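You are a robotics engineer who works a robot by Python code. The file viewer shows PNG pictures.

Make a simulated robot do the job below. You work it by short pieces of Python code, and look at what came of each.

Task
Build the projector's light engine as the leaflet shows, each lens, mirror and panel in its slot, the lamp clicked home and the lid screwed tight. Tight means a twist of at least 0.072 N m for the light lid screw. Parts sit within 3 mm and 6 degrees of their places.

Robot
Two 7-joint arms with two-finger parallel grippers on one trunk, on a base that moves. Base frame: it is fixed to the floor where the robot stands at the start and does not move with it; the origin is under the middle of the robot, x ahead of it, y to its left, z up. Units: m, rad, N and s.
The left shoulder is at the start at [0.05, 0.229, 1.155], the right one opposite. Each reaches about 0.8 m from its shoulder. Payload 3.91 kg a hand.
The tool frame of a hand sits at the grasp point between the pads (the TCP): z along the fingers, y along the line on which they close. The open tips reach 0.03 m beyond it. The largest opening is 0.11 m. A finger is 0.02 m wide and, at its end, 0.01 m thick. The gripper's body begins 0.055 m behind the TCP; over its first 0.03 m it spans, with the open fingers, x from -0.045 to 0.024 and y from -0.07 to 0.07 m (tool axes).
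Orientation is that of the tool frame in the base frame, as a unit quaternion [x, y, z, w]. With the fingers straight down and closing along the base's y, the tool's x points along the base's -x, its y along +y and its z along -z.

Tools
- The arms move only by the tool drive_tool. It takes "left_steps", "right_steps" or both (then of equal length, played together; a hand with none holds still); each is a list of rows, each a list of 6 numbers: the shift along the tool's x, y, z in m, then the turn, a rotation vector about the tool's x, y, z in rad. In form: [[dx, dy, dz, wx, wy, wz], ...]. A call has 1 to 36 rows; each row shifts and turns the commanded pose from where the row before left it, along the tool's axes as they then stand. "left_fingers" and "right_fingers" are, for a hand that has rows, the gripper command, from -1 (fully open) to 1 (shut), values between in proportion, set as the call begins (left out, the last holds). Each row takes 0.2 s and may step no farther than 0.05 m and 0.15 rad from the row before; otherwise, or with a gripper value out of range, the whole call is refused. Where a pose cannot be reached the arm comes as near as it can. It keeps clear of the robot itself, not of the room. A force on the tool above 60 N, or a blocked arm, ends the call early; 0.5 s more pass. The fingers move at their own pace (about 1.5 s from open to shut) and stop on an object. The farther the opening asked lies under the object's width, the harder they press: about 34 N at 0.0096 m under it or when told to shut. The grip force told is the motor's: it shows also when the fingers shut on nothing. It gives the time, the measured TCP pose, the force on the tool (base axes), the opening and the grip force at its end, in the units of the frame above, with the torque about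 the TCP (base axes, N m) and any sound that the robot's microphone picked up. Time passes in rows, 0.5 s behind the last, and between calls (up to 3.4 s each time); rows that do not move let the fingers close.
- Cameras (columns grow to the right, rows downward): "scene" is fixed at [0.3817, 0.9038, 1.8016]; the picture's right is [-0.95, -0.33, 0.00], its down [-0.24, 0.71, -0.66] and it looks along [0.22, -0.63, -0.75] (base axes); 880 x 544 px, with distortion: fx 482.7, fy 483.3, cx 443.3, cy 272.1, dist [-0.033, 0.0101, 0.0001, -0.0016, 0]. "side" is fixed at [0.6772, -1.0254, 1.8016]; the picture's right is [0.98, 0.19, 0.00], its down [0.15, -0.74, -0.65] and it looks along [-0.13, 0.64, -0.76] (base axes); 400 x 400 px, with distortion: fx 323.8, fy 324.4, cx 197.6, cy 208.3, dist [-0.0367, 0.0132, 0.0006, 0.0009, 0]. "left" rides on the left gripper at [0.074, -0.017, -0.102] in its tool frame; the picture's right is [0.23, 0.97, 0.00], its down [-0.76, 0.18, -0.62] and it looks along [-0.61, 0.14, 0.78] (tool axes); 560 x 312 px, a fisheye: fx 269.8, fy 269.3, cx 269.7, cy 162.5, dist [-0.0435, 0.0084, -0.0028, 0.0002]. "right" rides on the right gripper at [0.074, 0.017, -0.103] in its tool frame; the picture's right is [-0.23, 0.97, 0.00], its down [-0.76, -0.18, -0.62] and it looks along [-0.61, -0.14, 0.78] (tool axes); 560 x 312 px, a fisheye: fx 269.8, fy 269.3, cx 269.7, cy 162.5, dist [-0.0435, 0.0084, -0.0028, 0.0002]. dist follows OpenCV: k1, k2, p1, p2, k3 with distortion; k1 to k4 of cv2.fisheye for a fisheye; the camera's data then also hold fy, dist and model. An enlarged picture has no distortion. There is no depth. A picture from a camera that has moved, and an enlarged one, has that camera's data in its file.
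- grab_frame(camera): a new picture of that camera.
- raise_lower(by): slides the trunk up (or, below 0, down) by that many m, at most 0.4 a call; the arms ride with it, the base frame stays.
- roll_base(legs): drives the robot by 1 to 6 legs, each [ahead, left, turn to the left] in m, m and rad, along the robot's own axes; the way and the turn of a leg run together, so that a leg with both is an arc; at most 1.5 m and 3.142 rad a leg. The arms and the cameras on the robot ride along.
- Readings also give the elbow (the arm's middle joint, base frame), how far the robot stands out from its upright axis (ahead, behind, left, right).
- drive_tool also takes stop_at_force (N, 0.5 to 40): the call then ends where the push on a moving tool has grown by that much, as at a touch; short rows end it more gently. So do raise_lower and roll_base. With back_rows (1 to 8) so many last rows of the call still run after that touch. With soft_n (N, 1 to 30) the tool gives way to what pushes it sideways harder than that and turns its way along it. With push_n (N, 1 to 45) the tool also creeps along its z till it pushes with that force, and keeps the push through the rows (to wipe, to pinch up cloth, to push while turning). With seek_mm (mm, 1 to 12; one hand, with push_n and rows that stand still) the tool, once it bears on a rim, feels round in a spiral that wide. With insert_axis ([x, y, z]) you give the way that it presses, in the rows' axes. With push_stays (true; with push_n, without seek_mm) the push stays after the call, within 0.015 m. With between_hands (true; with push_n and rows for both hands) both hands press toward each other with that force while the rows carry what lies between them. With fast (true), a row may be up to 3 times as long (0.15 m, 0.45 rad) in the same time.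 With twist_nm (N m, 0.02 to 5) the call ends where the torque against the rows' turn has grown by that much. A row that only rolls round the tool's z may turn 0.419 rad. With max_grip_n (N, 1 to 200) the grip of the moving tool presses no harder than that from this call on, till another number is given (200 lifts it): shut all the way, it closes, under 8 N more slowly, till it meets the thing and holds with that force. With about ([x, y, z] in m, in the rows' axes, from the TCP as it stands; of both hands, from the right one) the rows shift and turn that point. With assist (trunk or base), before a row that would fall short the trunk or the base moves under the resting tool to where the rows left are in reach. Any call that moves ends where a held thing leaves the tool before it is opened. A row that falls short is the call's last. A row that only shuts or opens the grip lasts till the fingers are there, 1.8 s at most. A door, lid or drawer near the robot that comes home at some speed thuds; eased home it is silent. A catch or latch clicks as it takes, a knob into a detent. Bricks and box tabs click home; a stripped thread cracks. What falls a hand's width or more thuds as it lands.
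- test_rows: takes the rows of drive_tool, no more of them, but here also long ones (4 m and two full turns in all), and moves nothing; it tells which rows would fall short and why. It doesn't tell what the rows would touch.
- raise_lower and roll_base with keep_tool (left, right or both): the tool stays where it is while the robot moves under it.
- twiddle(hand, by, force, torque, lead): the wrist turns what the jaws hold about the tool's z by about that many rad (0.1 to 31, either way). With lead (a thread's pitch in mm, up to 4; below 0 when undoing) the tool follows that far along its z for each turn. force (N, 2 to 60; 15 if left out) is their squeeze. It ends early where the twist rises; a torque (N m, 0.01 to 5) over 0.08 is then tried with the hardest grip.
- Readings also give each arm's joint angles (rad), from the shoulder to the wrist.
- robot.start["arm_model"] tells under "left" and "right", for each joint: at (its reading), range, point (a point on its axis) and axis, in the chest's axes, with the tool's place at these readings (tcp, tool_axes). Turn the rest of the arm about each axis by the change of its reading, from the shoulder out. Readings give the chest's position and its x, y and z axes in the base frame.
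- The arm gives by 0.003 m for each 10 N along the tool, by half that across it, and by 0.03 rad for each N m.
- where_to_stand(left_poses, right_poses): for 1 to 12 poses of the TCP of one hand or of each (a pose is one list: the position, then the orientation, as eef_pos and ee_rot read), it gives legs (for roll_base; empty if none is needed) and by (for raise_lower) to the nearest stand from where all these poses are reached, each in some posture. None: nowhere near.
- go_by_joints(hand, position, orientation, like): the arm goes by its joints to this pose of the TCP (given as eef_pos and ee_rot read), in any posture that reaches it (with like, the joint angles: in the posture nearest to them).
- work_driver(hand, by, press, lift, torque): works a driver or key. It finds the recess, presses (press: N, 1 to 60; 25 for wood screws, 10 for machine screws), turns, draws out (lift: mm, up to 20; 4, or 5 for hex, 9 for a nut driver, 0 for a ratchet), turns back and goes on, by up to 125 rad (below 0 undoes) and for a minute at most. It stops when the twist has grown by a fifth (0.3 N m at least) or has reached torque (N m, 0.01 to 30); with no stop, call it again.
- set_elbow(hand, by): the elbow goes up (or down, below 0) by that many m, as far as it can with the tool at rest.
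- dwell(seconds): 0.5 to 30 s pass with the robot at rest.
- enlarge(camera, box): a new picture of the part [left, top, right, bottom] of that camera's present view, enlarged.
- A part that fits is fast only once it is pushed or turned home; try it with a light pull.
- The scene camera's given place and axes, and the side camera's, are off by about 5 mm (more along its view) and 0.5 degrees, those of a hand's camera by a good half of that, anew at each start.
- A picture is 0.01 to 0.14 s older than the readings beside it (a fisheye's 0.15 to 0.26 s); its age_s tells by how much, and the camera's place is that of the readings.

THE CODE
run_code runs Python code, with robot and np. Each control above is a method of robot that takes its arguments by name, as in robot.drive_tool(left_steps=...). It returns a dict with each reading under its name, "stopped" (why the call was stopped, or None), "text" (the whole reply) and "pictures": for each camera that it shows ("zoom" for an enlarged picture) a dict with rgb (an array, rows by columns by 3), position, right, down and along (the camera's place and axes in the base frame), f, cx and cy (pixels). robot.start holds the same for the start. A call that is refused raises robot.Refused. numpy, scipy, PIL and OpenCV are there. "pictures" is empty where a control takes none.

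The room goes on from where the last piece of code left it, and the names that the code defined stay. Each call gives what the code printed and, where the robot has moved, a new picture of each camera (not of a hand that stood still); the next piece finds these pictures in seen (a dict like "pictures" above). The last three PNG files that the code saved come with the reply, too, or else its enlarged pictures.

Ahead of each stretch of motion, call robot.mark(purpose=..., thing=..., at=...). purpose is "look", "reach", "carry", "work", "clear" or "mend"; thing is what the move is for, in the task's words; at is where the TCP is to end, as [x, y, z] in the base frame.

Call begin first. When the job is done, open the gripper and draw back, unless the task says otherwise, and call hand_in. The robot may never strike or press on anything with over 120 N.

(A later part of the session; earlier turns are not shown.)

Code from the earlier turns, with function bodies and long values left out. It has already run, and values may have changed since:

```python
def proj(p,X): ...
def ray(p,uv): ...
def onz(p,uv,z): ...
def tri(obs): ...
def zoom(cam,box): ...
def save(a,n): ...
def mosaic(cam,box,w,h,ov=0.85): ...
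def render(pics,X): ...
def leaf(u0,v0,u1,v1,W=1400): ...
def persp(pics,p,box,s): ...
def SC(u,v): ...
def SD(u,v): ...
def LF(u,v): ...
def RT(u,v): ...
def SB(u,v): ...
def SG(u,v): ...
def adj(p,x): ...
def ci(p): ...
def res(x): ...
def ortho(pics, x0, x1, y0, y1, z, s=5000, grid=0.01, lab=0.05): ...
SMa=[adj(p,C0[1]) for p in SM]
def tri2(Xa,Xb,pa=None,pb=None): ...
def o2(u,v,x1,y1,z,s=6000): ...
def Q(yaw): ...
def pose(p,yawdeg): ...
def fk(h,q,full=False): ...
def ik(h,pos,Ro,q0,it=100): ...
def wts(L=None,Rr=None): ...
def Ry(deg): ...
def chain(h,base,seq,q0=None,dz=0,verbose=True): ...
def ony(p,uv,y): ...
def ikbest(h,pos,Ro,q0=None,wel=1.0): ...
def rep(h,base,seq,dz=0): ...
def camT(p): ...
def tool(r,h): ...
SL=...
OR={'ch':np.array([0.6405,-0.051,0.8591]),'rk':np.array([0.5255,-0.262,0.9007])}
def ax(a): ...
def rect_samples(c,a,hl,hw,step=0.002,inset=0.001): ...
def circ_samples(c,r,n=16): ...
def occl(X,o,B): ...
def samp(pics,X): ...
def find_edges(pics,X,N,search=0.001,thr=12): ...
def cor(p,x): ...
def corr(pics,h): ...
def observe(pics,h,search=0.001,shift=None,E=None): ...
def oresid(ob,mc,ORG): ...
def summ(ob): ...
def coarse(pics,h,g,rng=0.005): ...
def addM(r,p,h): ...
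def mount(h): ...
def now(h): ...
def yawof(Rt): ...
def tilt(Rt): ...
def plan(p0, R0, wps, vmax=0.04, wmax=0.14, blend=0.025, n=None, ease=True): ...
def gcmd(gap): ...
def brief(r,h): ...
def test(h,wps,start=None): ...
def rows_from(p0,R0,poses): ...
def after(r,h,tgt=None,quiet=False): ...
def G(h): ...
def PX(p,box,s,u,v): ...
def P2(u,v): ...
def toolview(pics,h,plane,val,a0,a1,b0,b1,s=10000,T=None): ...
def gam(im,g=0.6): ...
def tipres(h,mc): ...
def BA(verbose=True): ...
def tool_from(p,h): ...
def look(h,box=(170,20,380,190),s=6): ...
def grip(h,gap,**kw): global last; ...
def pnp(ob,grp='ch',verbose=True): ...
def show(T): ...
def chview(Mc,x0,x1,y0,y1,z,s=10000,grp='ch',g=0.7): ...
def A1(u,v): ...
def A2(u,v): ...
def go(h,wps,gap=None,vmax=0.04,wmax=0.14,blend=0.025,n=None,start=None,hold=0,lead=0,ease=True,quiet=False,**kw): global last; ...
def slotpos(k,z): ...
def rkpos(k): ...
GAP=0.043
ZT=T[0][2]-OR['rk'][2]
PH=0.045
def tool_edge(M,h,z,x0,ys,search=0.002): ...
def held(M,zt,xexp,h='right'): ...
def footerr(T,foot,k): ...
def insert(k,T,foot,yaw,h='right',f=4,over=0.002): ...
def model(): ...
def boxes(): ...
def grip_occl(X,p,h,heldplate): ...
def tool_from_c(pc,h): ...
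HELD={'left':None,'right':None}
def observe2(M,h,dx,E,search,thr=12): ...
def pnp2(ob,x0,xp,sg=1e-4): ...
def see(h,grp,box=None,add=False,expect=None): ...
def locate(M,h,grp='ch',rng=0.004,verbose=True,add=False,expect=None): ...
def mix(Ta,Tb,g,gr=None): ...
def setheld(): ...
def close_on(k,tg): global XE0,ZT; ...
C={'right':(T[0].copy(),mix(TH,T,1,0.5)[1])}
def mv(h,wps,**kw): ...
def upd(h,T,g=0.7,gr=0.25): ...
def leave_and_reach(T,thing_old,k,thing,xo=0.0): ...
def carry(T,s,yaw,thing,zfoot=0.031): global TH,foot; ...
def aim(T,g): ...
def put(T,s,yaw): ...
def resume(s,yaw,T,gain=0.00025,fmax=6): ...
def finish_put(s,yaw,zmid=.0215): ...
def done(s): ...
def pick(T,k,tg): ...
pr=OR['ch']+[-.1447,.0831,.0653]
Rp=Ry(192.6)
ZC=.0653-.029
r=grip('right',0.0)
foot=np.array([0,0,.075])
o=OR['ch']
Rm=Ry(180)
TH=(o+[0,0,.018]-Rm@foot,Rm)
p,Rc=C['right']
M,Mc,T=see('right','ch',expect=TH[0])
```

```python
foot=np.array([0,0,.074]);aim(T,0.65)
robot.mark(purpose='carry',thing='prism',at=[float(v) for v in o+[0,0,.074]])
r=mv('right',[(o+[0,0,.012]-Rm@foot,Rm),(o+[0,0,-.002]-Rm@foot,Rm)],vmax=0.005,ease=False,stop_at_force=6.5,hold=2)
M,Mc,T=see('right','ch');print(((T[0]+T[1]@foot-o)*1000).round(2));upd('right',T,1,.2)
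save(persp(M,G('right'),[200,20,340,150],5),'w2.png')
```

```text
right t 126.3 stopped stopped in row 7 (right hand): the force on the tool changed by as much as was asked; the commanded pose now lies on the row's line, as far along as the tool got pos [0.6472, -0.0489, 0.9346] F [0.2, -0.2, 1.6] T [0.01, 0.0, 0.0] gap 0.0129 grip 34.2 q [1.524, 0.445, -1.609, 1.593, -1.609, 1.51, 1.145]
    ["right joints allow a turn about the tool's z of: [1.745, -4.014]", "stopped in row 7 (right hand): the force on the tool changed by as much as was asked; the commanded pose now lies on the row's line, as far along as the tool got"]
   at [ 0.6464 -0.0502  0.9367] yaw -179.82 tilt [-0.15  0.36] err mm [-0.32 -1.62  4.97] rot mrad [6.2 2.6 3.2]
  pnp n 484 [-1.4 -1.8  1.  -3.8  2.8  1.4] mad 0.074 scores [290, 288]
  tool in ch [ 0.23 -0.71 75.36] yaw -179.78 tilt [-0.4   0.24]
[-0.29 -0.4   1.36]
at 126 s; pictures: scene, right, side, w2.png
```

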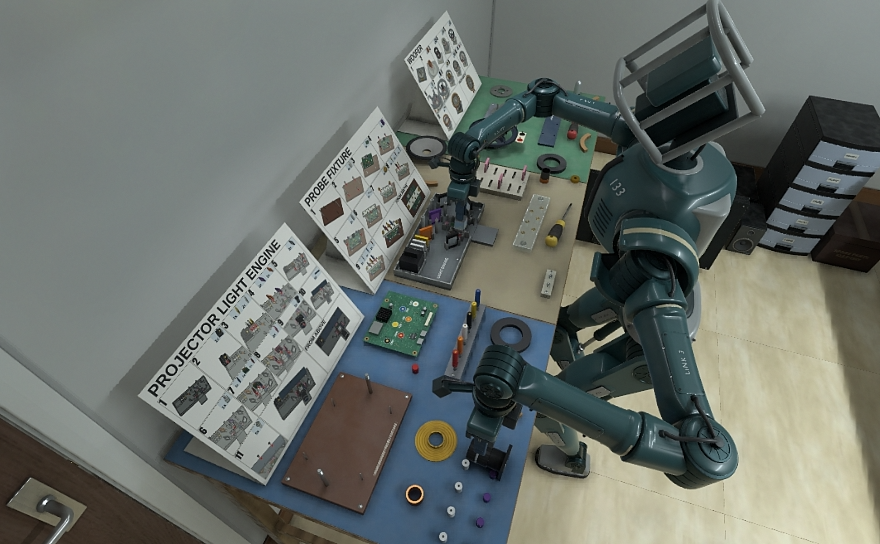

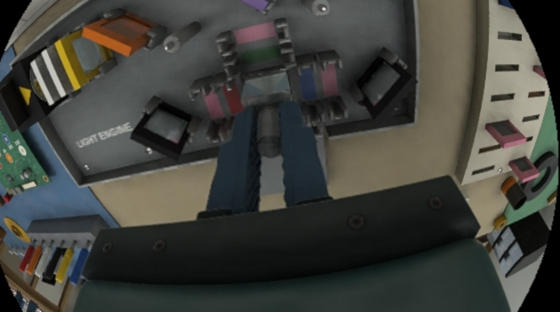

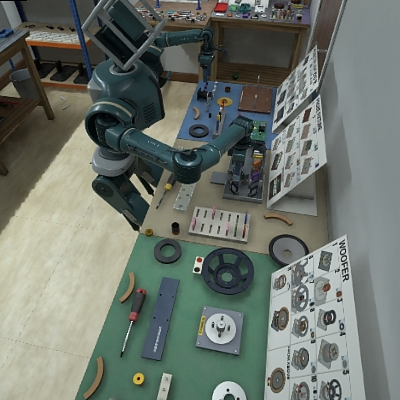

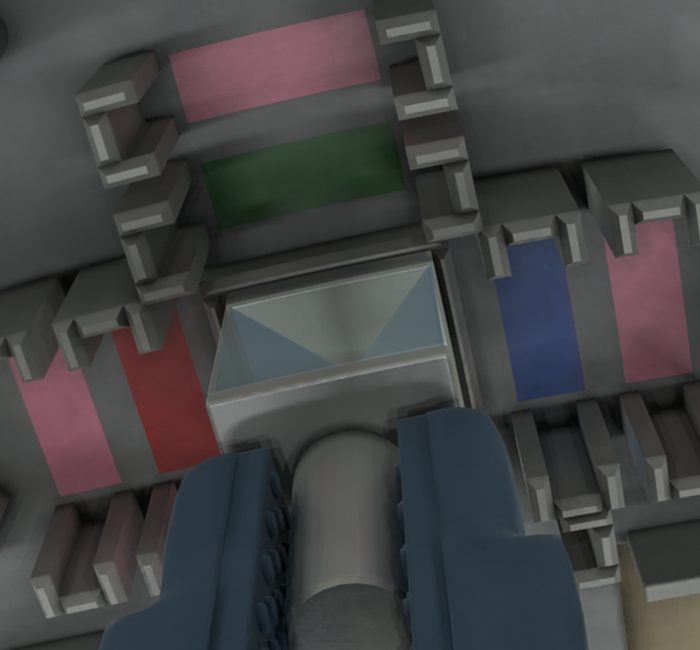

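```python
done('prism')
T,tg=leave_and_reach(T,'prism','green','green panel')
T=pick(T,'green',tg)
T,f=carry(T,'green',180,'green panel')
```

```text
reach: stopped None [-0.5, 0.1, -0.4] []
  pnp n 283 [-0.  -1.4  2.3  4.2  1.4 -1.8] mad 0.045 scores [222, 222]
  tool in rk [149.7  -64.28  51.22] yaw -179.79 tilt [-0.03  0.34]
  pnp n 192 [-1.4 -1.3  1.5  2.   0.8 -2.8] mad 0.029 scores [154, 154]
  tool in rk [151.43 -63.68  15.25] yaw -179.76 tilt [-0.05  0.23]
right t 131.5 stopped None pos [0.6787, -0.3253, 0.9148] F [-0.5, 0.1, -0.1] T [-0.03, 0.02, 0.0] gap 0.0348 grip 33.6 q [1.473, 0.984, -1.593, 1.464, -1.607, 1.463, 0.478]
    ["right joints allow a turn about the tool's z of: [2.443, -3.491]"]
   at [ 0.678  -0.3265  0.9168] yaw -179.92 tilt [-0.16  0.2 ]
  pnp n 188 [-1.1 -1.1  1.8  3.   0.2 -3.3] mad 0.032 scores [149, 149]
  tool in rk [151.1  -63.82  15.29] yaw -179.77 tilt [0.03 0.27]
  plate top in tool [-1.11  0.25 15.29]
  carry: stopped None [0.4, -1.2, -0.3] 0.0348 []
  pnp n 348 [-0.2  0.3  2.2  4.2  5.   0.4] mad 0.080 scores [189, 189]
  tool in ch [28.24  1.12 91.17] yaw -179.66 tilt [0.08 0.16]
  held: foot x -0.75 (n 17, mad 0.007) yaw -0.41 deg, top x -1.15 (n 8)
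  foot off slot [ 0.58  1.09 30.88]
at 135 s; pictures: scene, right, side, w1.png
```

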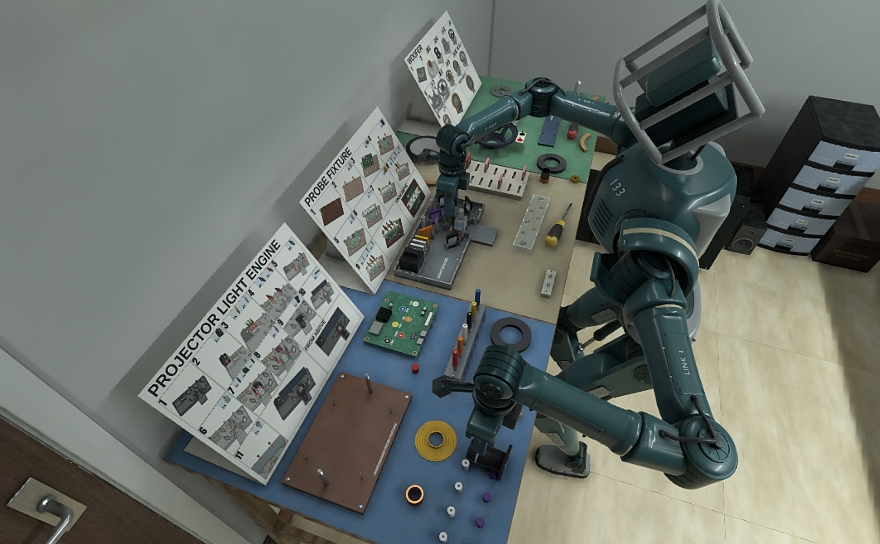

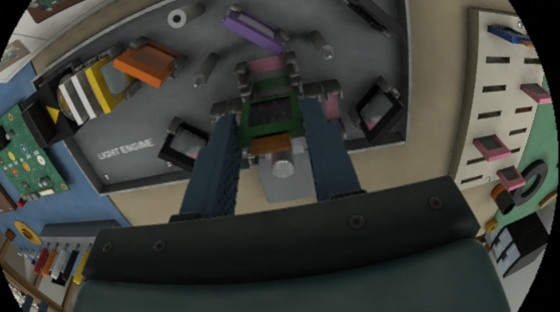

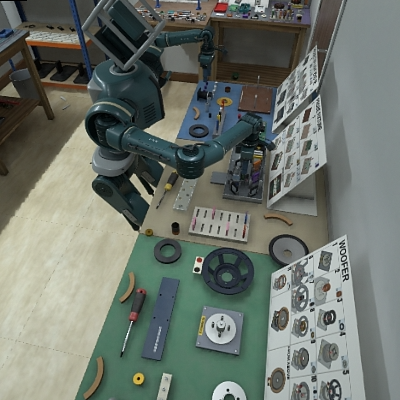

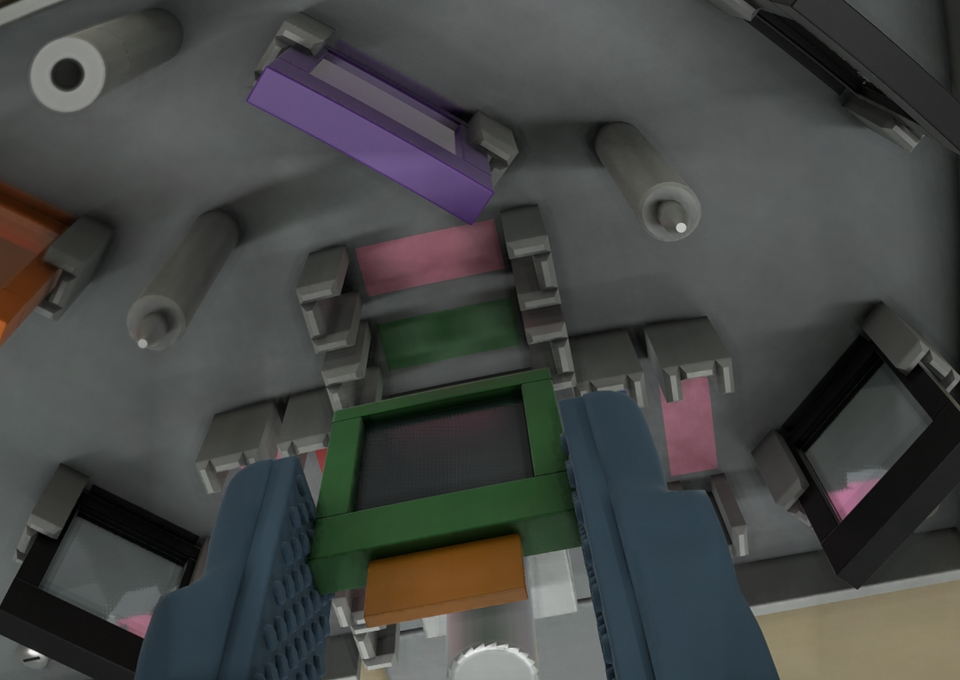

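```python
M=mosaic('right',[220,60,320,150],90,90)
im=gam(toolview(M,'right','z',ZT+PH,-.022,.022,-.008,.004,25000),.6);save(im,'w1.png')
```

```text
at 135 s; pictures: w1.png
```

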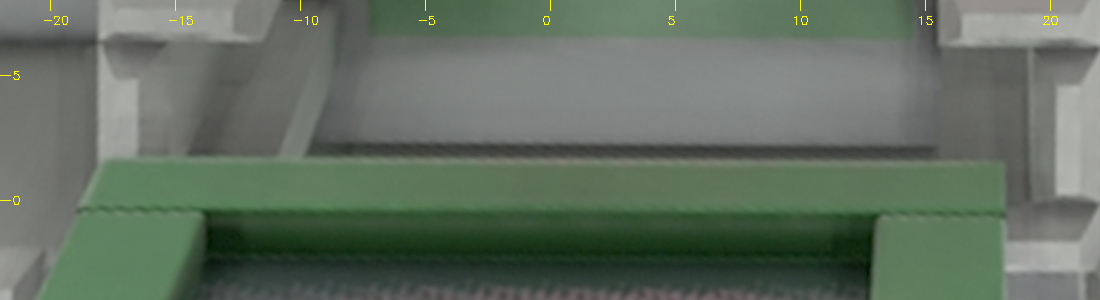

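```python
def held(M,zt,xexp,h='right'):
    y2=np.array([-.016,-.015,-.014,-.013,.013,.014,.015]);xt,ok2,st2=tool_edge(M,h,zt,xexp-.003,y2,0.001)
    xtc=np.median(xt[ok2])+.003 if ok2.sum()>2 else xexp
    ys=np.linspace(-.016,.016,17)
    xb,ok,st=tool_edge(M,h,zt+PH,xtc+.003-.0005,ys,0.00045)
    xf=np.median(xb[ok])-.003 if ok.sum()>6 else xtc-.0005
    print('  held: foot x %.2f (n %d) top x %.2f (n %d) expected %.2f'%(xf*1000,ok.sum(),xtc*1000,ok2.sum(),xexp*1000))
    return np.array([xf,.0002,zt+PH]),0,xtc
foot[0]=-.0014;footerr(T,foot,'green')
T=put(T,'green',180)
T,tg=leave_and_reach(T,'green panel','red','red panel',xo=0.0045)
T=pick(T,'red',tg)
assert XE0<-0.003
T,f=carry(T,'red',270,'red panel')
```

```text
foot off slot [-0.07  1.09 30.88]
  put: t 136.5 F [-0.7, -0.7, 5.0] None []
  pnp n 312 [-0.7 -1.1  2.1  6.8  3.2 -1.8] mad 0.073 scores [177, 164, 138]
  tool in ch [28.19 -0.07 61.39] yaw -179.67 tilt [0.11 0.11]
  foot off slot [-0.1  -0.16  1.1 ]
  reach: stopped None [0.2, -0.1, 0.0] []
  pnp n 128 [-0.5 -1.9  1.4  1.3 -0.4 -1.5] mad 0.041 scores [96, 96]
  tool in rk [184.44 -65.84  51.4 ] yaw 179.78 tilt [ 0.12 -0.09]
  pnp n 98 [-0.8 -1.   2.4  2.2  1.9  0.1] mad 0.036 scores [73, 73]
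  tool in rk [184.27 -64.24  15.16] yaw 179.73 tilt [ 0.2  -0.14]
right t 142.1 stopped None pos [0.7115, -0.3265, 0.9164] F [-1.5, -0.4, -0.4] T [0.03, 0.01, -0.03] gap 0.0345 grip 33.7 q [1.494, 0.881, -1.607, 1.292, -1.593, 1.464, 0.417]
    ["right joints allow a turn about the tool's z of: [2.618, -3.316]"]
   at [ 0.7119 -0.3264  0.9173] yaw 179.67 tilt [ 0.12 -0.02]
  pnp n 87 [-1.  -1.2  2.3  2.3  1.8 -0.1] mad 0.024 scores [65, 65]
  tool in rk [184.59 -64.02  15.32] yaw 179.74 tilt [ 0.23 -0.13]
  plate top in tool [-4.65 -0.04 15.31]
  carry: stopped None [0.5, -0.8, 0.7] 0.0345 []
  pnp n 327 [ 0.1  0.   0.5  0.   0.2 -1.2] mad 0.075 scores [182, 182]
  tool in ch [-0.68 31.68 94.67] yaw -89.86 tilt [-0.27  0.15]
  held: foot x -5.05 (n 16) top x -4.68 (n 7) expected -4.65
  foot off slot [-0.75 -0.21 34.35]
at 146 s; pictures: scene, right, side, w2.png, w1.png
```

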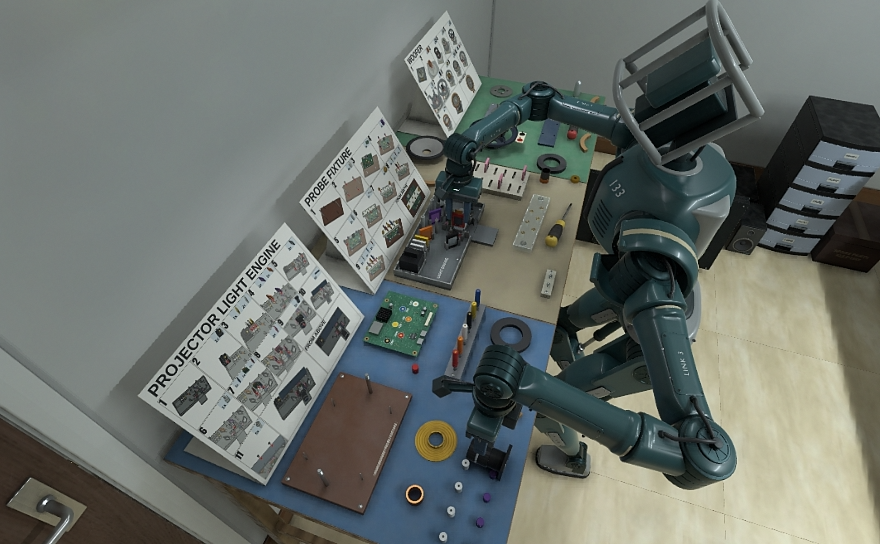

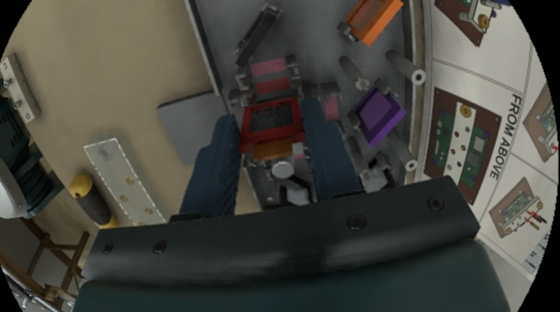

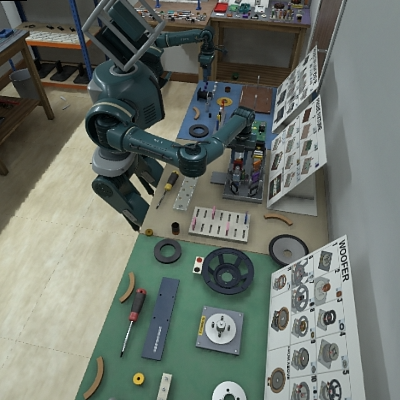

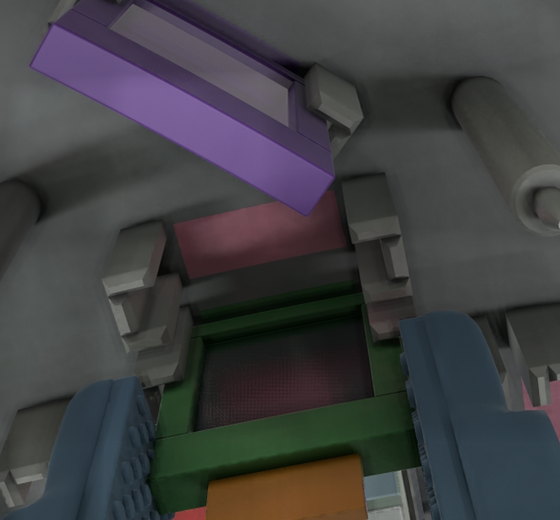

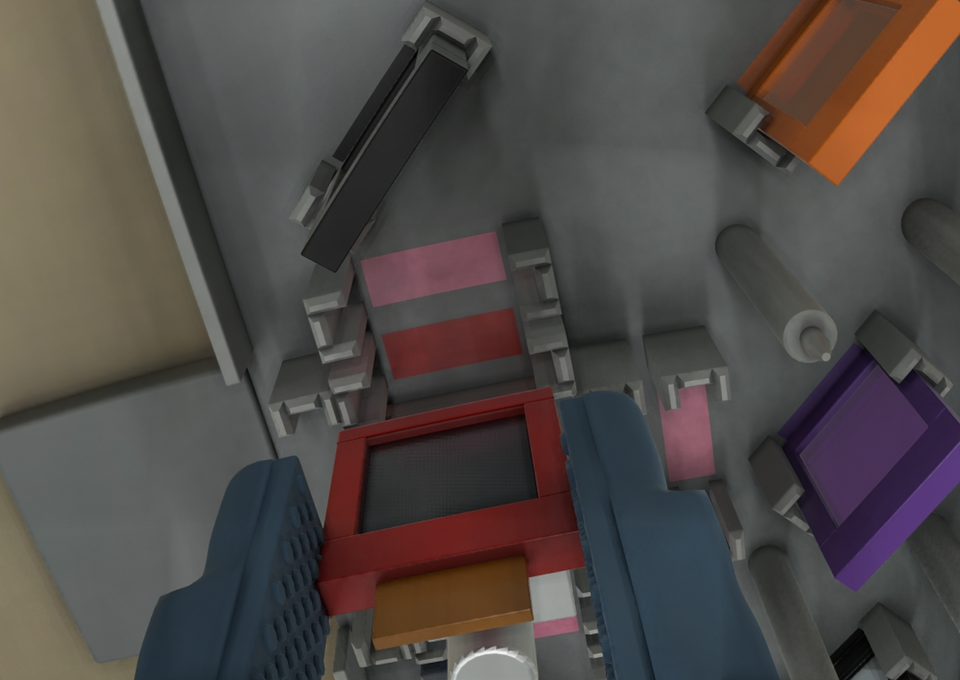

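```python
T=put(T,'red',270)
T,tg=leave_and_reach(T,'red panel','blue','blue panel',xo=0.0045)
T=pick(T,'blue',tg)
assert XE0<-0.003
T,f=carry(T,'blue',90,'blue panel')
```

```text
put: t 148.2 F [-0.8, 0.0, 0.3] stopped in row 8 (ri []
  pnp n 241 [-0.  -0.8  2.3  3.6  1.8  3.3] mad 0.071 scores [148, 148]
  tool in ch [ 0.14 31.81 61.27] yaw -90.01 tilt [-0.    0.14]
  foot off slot [ 0.34 -0.1   0.95]
  reach: stopped None [-0.6, 0.0, -0.1] []
  pnp n 249 [ 0.7 -0.5  0.4  5.7  0.3  0.2] mad 0.037 scores [203, 203]
  tool in rk [185.21   0.47  50.9 ] yaw 179.86 tilt [-0.07 -0.15]
  pnp n 160 [-0.4  0.1  3.3  3.7  1.8 -0.7] mad 0.039 scores [128, 128]
  tool in rk [1.8461e+02 1.0000e-01 1.5460e+01] yaw 179.91 tilt [-0.07 -0.11]
right t 154.1 stopped None pos [0.7126, -0.2617, 0.9142] F [0.1, 0.4, 0.0] T [-0.03, 0.02, 0.02] gap 0.0347 grip 34.5 q [1.485, 0.785, -1.597, 1.353, -1.609, 1.477, 0.569]
    ["right joints allow a turn about the tool's z of: [2.443, -3.491]"]
   at [ 0.7135 -0.2621  0.9175] yaw 179.82 tilt [-0.26 -0.  ]
  pnp n 145 [-0.5 -0.6  3.5  3.8  1.3 -0.8] mad 0.039 scores [116, 116]
  tool in rk [1.8506e+02 1.7000e-01 1.4860e+01] yaw 179.91 tilt [-0.06 -0.08]
  plate top in tool [-5.04  0.16 14.87]
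  carry: stopped None [0.8, -0.1, -0.6] 0.0347 []
  pnp n 183 [ 1.1 -0.5  2.   2.3  0.6 -0.9] mad 0.040 scores [138, 138]
  tool in ch [ 8.000e-02 -3.144e+01  9.204e+01] yaw 90.05 tilt [-0.4  -0.11]
  held: foot x -5.17 (n 17) top x -4.98 (n 7) expected -5.04
  foot off slot [-0.55  0.62 32.17]
at 158 s; pictures: scene, right, side, w2.png, w1.png
```

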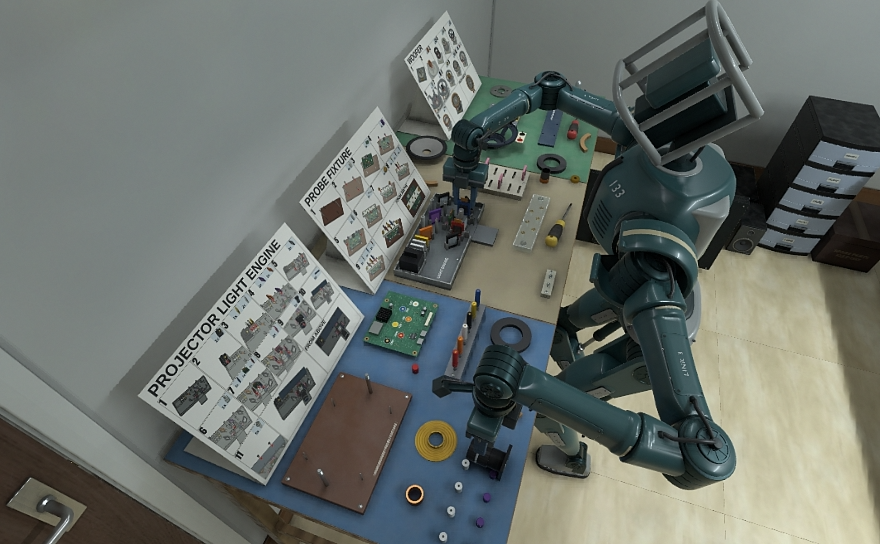

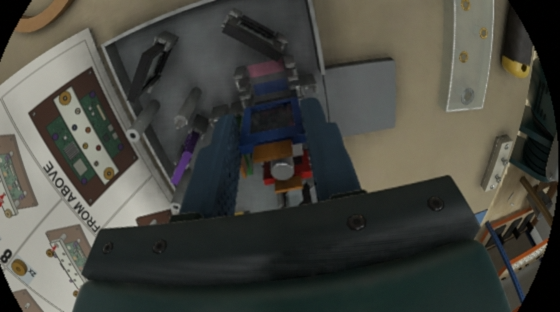

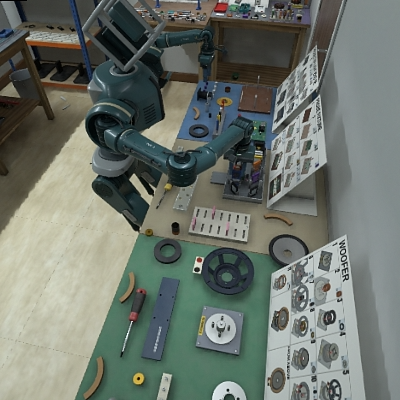

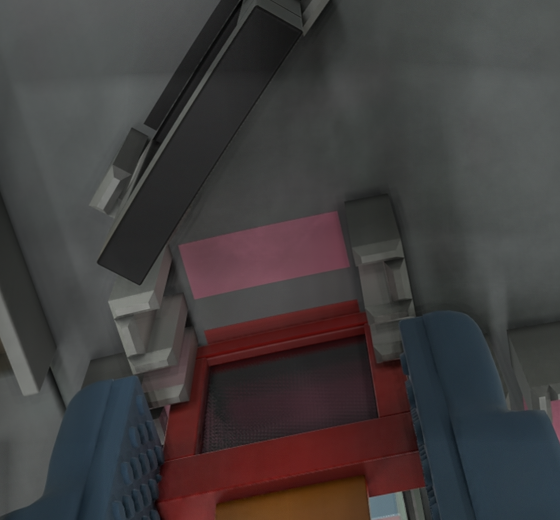

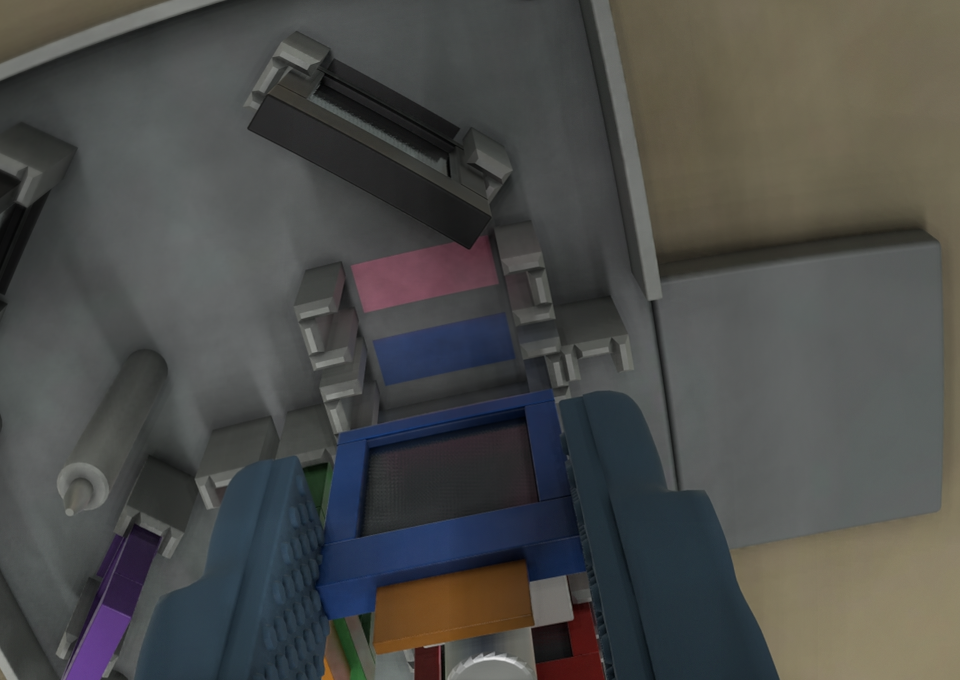

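```python
np.set_printoptions(suppress=True)
T=put(T,'blue',90)
T,tg=leave_and_reach(T,'blue panel','pC','pink polariser',xo=-0.001)
T=pick(T,'pC',tg)
T,f=carry(T,'pF',180,'pink polariser')
```

```text
put: t 160.6 F [-0.5, -0.3, 0.5] stopped in row 9 (ri []
  pnp n 147 [ 0.7  0.5  1.8  2.3 -1.5 -2.2] mad 0.040 scores [107, 107, 85, 81]
  tool in ch [ -0.05 -31.85  60.71] yaw 90.14 tilt [-0.15 -0.05]
  foot off slot [-0.42  0.27  0.84]
  reach: stopped None [0.1, 0.5, -0.7] []
  pnp n 342 [-0.8 -1.   0.4  1.4  0.9 -2.7] mad 0.050 scores [261, 261]
  tool in rk [119.19 -65.29  52.21] yaw -179.70 tilt [-0.37  0.28]
  pnp n 300 [ 0.7 -0.2  2.1  4.   1.2 -1. ] mad 0.055 scores [221, 221]
  tool in rk [119.43 -64.17  15.73] yaw -179.81 tilt [-0.08 -0.22]
right t 166.9 stopped None pos [0.6471, -0.3262, 0.9159] F [0.1, 0.1, 0.8] T [0.02, 0.02, 0.0] gap 0.0347 grip 33.8 q [1.45, 1.075, -1.574, 1.618, -1.634, 1.471, 0.543]
    ["right joints allow a turn about the tool's z of: [2.443, -3.491]"]
   at [ 0.6474 -0.325   0.9176] yaw -179.89 tilt [-0.28 -0.14]
  pnp n 291 [ 0.7 -1.   2.6  3.5  1.3 -0.7] mad 0.058 scores [217, 217]
  tool in rk [119.53 -64.15  15.38] yaw -179.81 tilt [-0.09 -0.22]
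  plate top in tool [ 0.5  -0.2  15.38]
  carry: stopped None [0.0, -0.3, -0.2] 0.0347 []
  pnp n 331 [ 0.2  0.8  1.6  3.6  3.5 -0.2] mad 0.063 scores [201, 201]
  tool in ch [43.59  0.42 92.16] yaw -179.71 tilt [-0.06 -0.4 ]
  held: foot x 0.35 (n 17) top x 0.57 (n 7) expected 0.50
  foot off slot [ 0.88 -0.2  31.78]
at 170 s; pictures: scene, right, side, w2.png, w1.png
```

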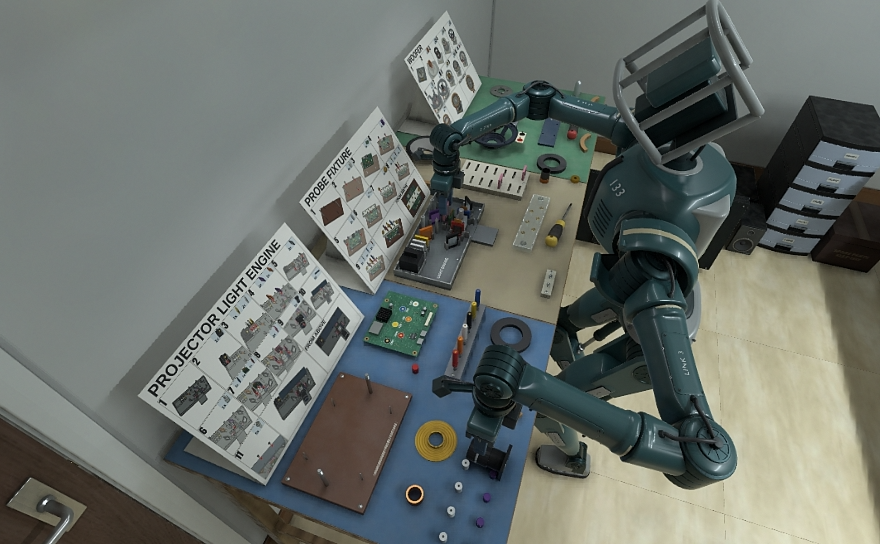

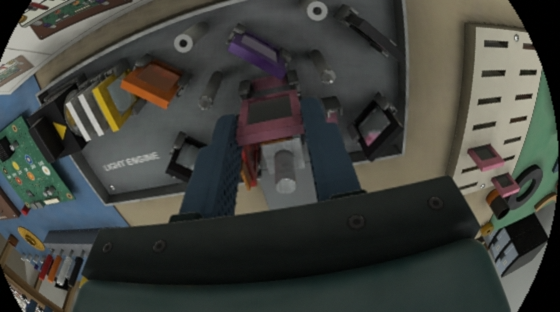

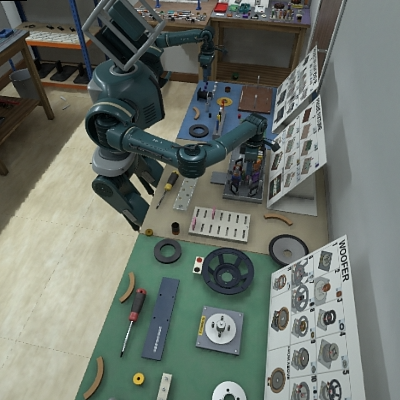

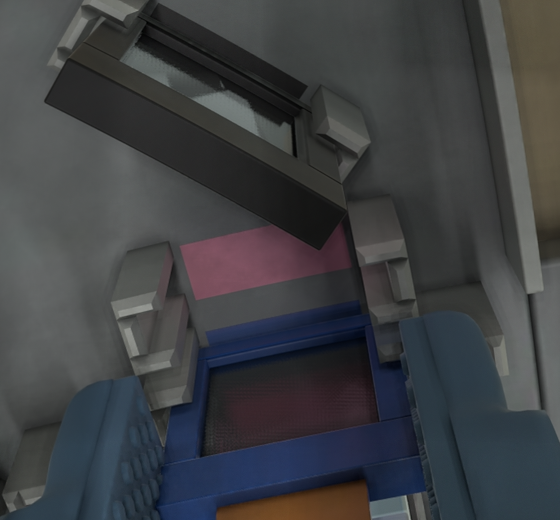

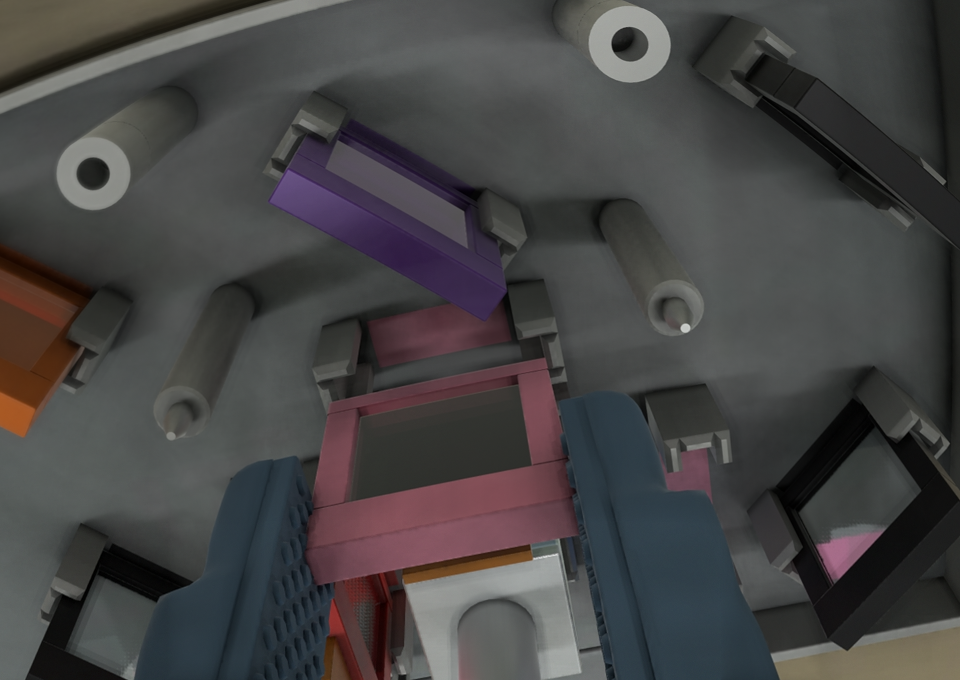

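```python
GAP=0.0422
T=put(T,'pF',180)
T,tg=leave_and_reach(T,'pink polariser','pA','second pink polariser')
T=pick(T,'pA',tg)
T,f=carry(T,'pL',270,'second pink polariser')
```

```text
put: t 172.2 F [-0.8, -0.1, 1.0] stopped in row 9 (ri []
  pnp n 250 [ 0.   0.8  2.1  6.   5.2 -0.1] mad 0.049 scores [173, 172]
  tool in ch [42.36  0.79 61.66] yaw -179.99 tilt [ 0.15 -0.23]
  foot off slot [-0.13  0.35  1.28]
  reach: stopped None [0.7, -1.1, -0.2] []
  pnp n 386 [ 0.2  0.4  1.6  2.1  1.1 -0.6] mad 0.056 scores [287, 287, 125]
  tool in rk [57.28  0.49 51.92] yaw 179.95 tilt [-0.01 -0.02]
  pnp n 301 [ 0.3 -1.3  1.8  1.5  0.6 -0.6] mad 0.064 scores [215, 215]
  tool in rk [61.11  0.12 15.55] yaw 179.90 tilt [-0.01 -0.05]
right t 177.3 stopped None pos [0.5877, -0.2634, 0.9162] F [-0.2, 0.5, 0.2] T [0.01, 0.01, 0.0] gap 0.0348 grip 34.4 q [1.44, 1.11, -1.583, 1.936, -1.67, 1.471, 0.833]
    ["right joints allow a turn about the tool's z of: [2.094, -3.84]"]
   at [ 0.5883 -0.2611  0.9174] yaw 179.86 tilt [-0.07 -0.02]
  pnp n 287 [ 0.6 -1.4  1.9  2.4  0.2 -0.5] mad 0.064 scores [208, 208]
  tool in rk [61.08 -0.1  15.66] yaw 179.89 tilt [ 0.06 -0.04]
  plate top in tool [-1.1  -0.11 15.66]
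  carry: stopped None [-0.4, 0.1, 0.3] 0.0348 []
  pnp n 259 [ 0.3 -0.7  1.6  4.2  3.2  0. ] mad 0.067 scores [155, 155, 70]
  tool in ch [ 3.04 42.57 92.3 ] yaw -90.12 tilt [0.19 0.32]
  held: foot x -1.42 (n 17) top x -1.07 (n 7) expected -1.10
  foot off slot [ 3.44 -1.51 31.63]
at 181 s; pictures: scene, right, side, w2.png, w1.png
```

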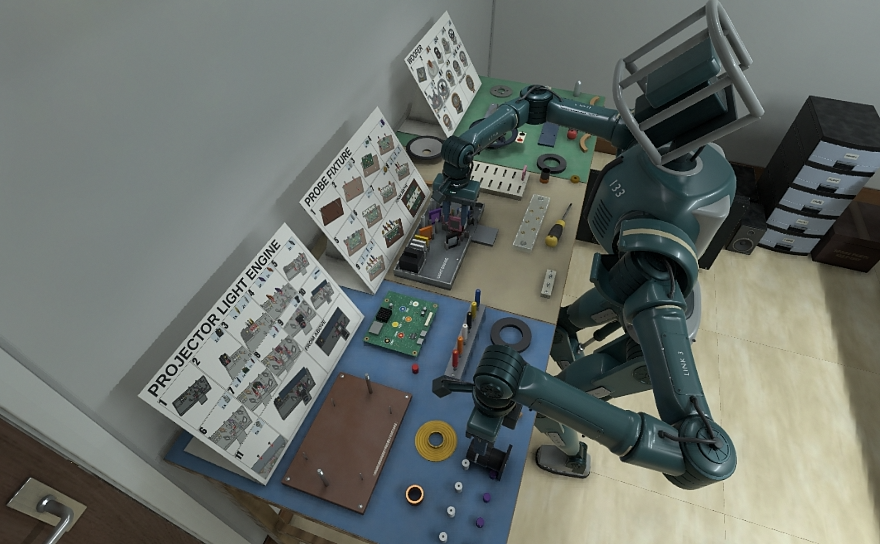

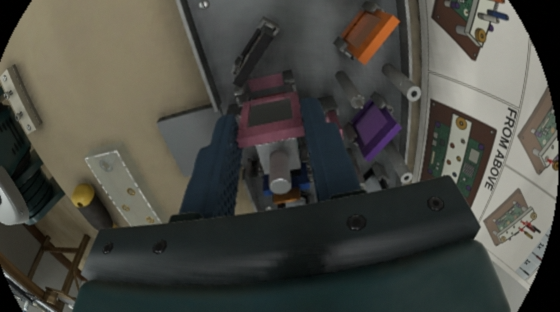

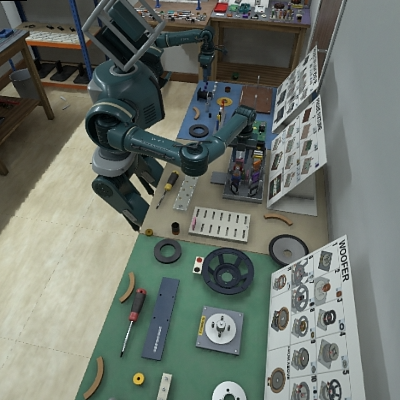

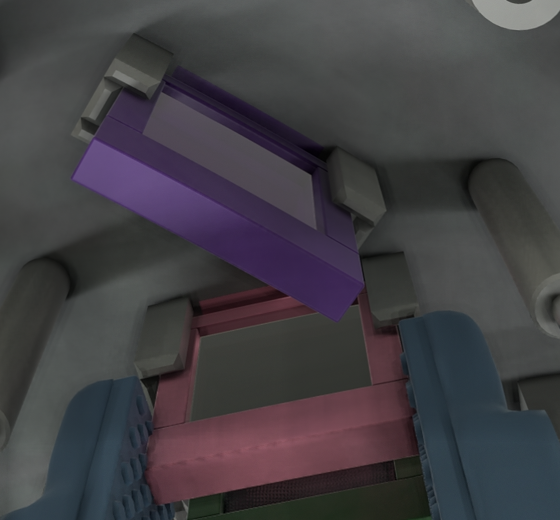

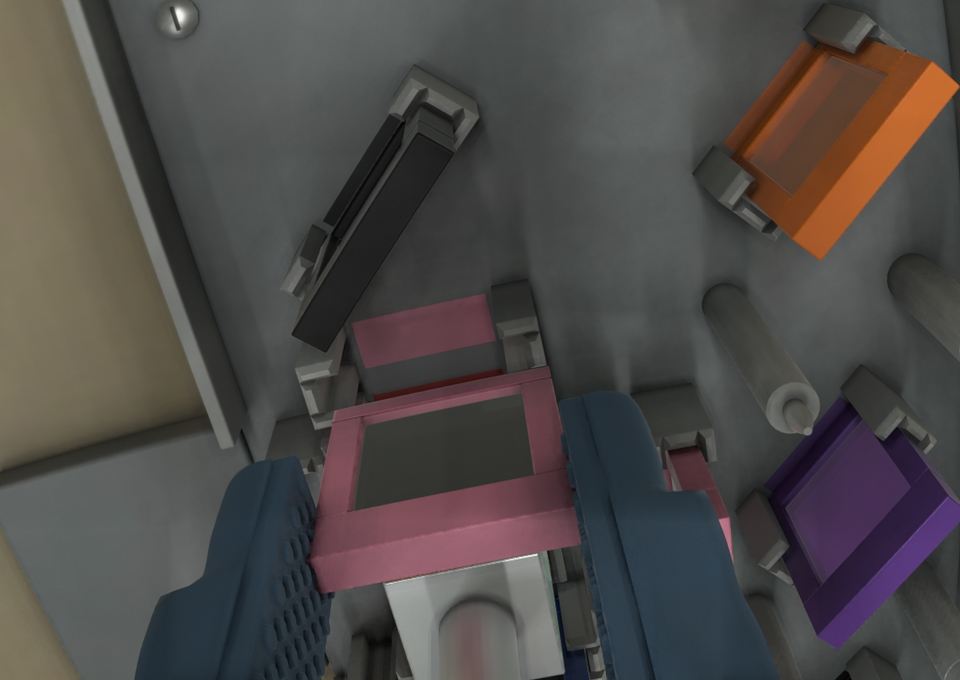

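```python
T=put(T,'pL',270)
T,tg=leave_and_reach(T,'second pink polariser','pB','third pink polariser')
T=pick(T,'pB',tg)
T,f=carry(T,'pR',90,'third pink polariser')
```

```text
pnp n 245 [ 1.  -0.8  1.9  2.7  3.1  0.2] mad 0.060 scores [153, 153]
  tool in ch [ 0.57 43.74 86.42] yaw -90.18 tilt [0.32 0.31]
  foot off slot [ 1.1  -0.36 25.75]
  put: t 184.3 F [0.8, -0.1, 0.7] stopped in row 7 (ri []
  pnp n 188 [ 1.5 -0.2  1.1  2.9 -0.3  0.1] mad 0.054 scores [131, 131]
  tool in ch [-0.7  43.88 61.85] yaw -90.20 tilt [0.1  0.32]
  foot off slot [-0.39 -0.21  1.18]
  reach: stopped None [-1.3, 0.1, 0.0] []
  pnp n 298 [-0.2 -1.8  1.7  4.1  1.5  2.2] mad 0.049 scores [228, 228]
  tool in rk [  0.11 -62.94  50.83] yaw 179.82 tilt [ 0.16 -0.04]
  pnp n 282 [-0.6 -0.6  0.5  4.   1.8  1.1] mad 0.060 scores [211, 211]
  tool in rk [ -0.04 -62.76  16.69] yaw 179.94 tilt [ 0.14 -0.06]
right t 190.3 stopped None pos [0.5281, -0.3248, 0.9164] F [0.1, 0.4, -0.8] T [0.0, 0.02, -0.01] gap 0.0349 grip 34.1 q [1.356, 1.408, -1.508, 2.107, -1.677, 1.459, 0.703]
    ["right joints allow a turn about the tool's z of: [2.269, -3.665]"]
   at [ 0.5264 -0.3246  0.9171] yaw 179.91 tilt [-0.04  0.11]
  pnp n 277 [-0.1 -1.2  0.9  4.7  1.9  1.4] mad 0.060 scores [205, 205]
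  tool in rk [  0.02 -63.32  16.07] yaw 179.92 tilt [ 0.19 -0.09]
  plate top in tool [-0.07  0.66 16.07]
  carry: stopped None [-0.1, -0.9, -0.6] 0.0349 []
  pnp n 158 [ 0.9  0.5  2.3  2.9  1.2 -2.5] mad 0.025 scores [132, 132]
  tool in ch [  0.45 -42.95  92.05] yaw 90.02 tilt [ 0.02 -0.15]
  held: foot x -0.48 (n 17) top x -0.04 (n 4) expected -0.07
  foot off slot [ 0.27  0.38 30.98]
at 194 s; pictures: scene, right, side, w2.png, w1.png
```

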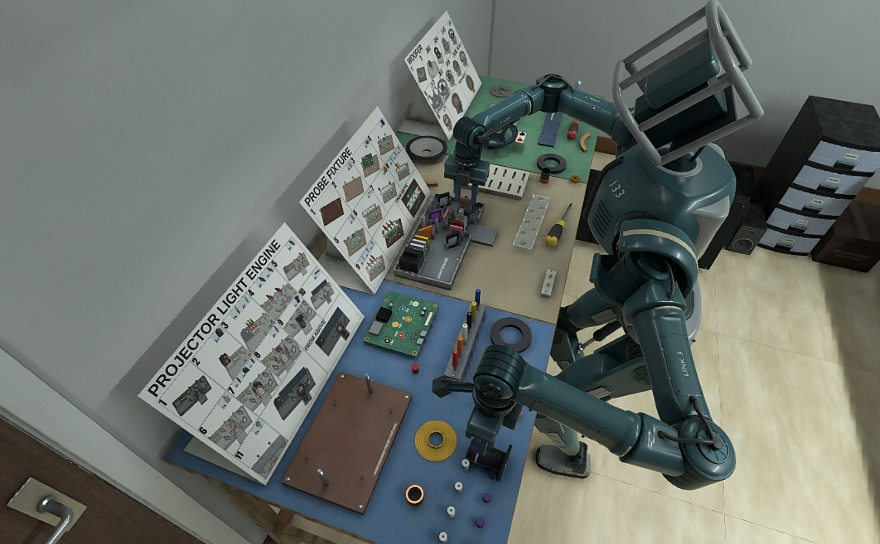

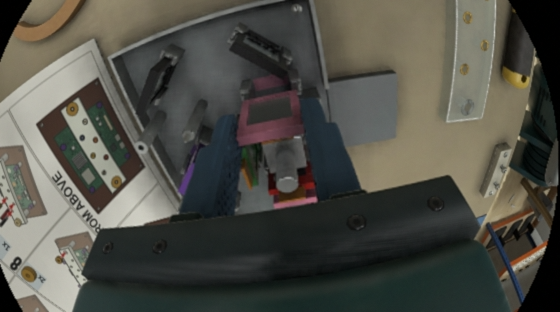

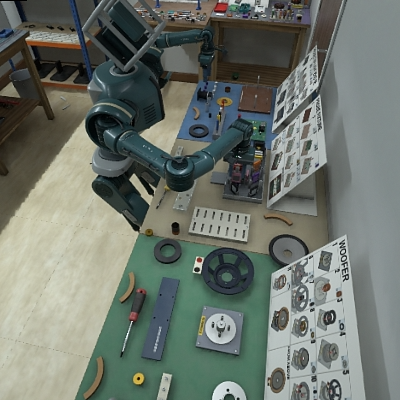

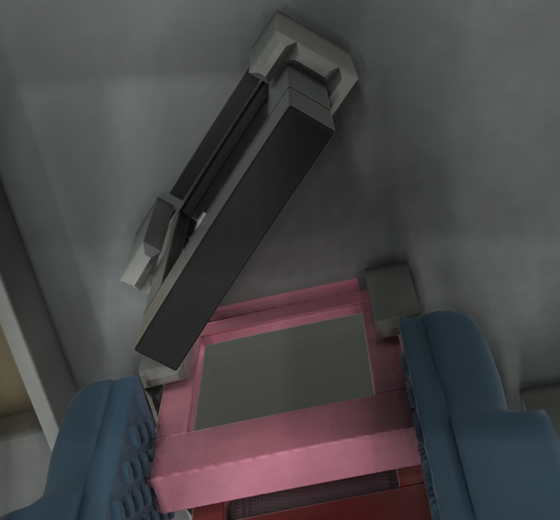

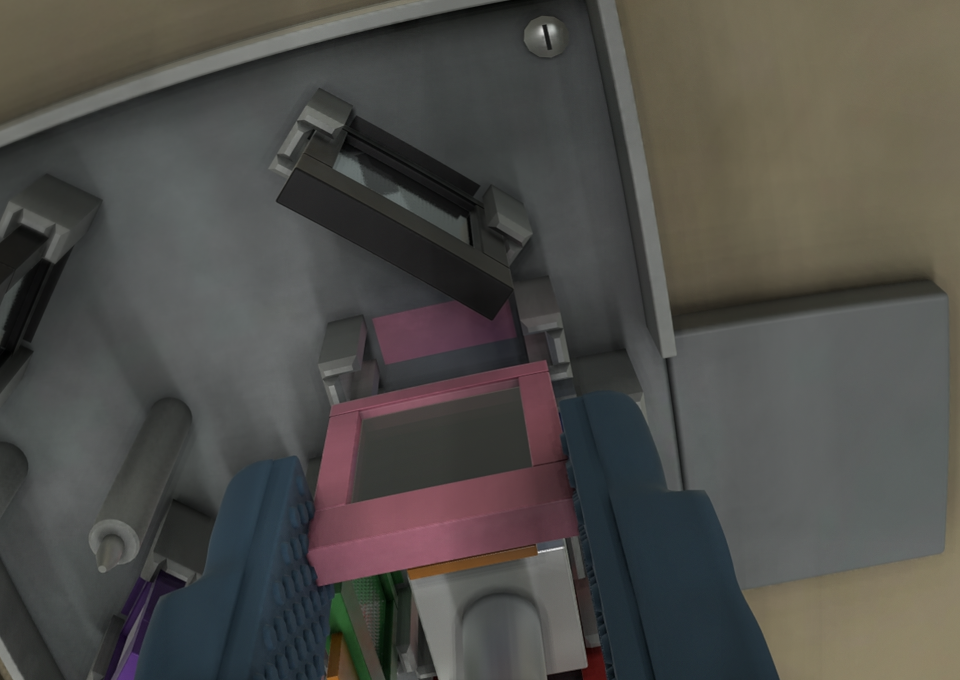

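```python
T=put(T,'pR',90)
Tr=T
sh0=OR['ch']-np.array([.644,-.051,.8591])
SMn=[dict(p,position=p['position']+sh0) for p in SMa]
save(ortho(SMn,0.44,0.56,-0.82,-0.52,0.856,5000),'w1.png')
gl=G('left');ML=mosaic('left',[150,0,380,150],90,90);print(now('left'))
MLc=corr(ML,'left')
save(np.hstack([ortho(MLc,0.35,0.46,0.48,0.60,z,6000) for z in (0.874,0.899)]),'w3.png')
```

```text
put: t 196.2 F [-0.7, -0.6, 2.9] None []
  pnp n 127 [-1.3  1.2  1.6  2.3 -1.  -1.5] mad 0.034 scores [98, 88, 77, 74]
  tool in ch [ -0.48 -42.91  62.25] yaw 90.11 tilt [-0.09 -0.07]
  foot off slot [-0.78  0.49  1.18]
(array([0.41369557, 0.54962198, 1.00062118]), array([[ 0.99506926, -0.09891676,  0.00725583],
       [-0.09891193, -0.99509567, -0.00102234],
       [ 0.00732137,  0.00029962, -0.99997315]]))
at 196 s; pictures: scene, right, side, w2.png, w1.png, w3.png
```

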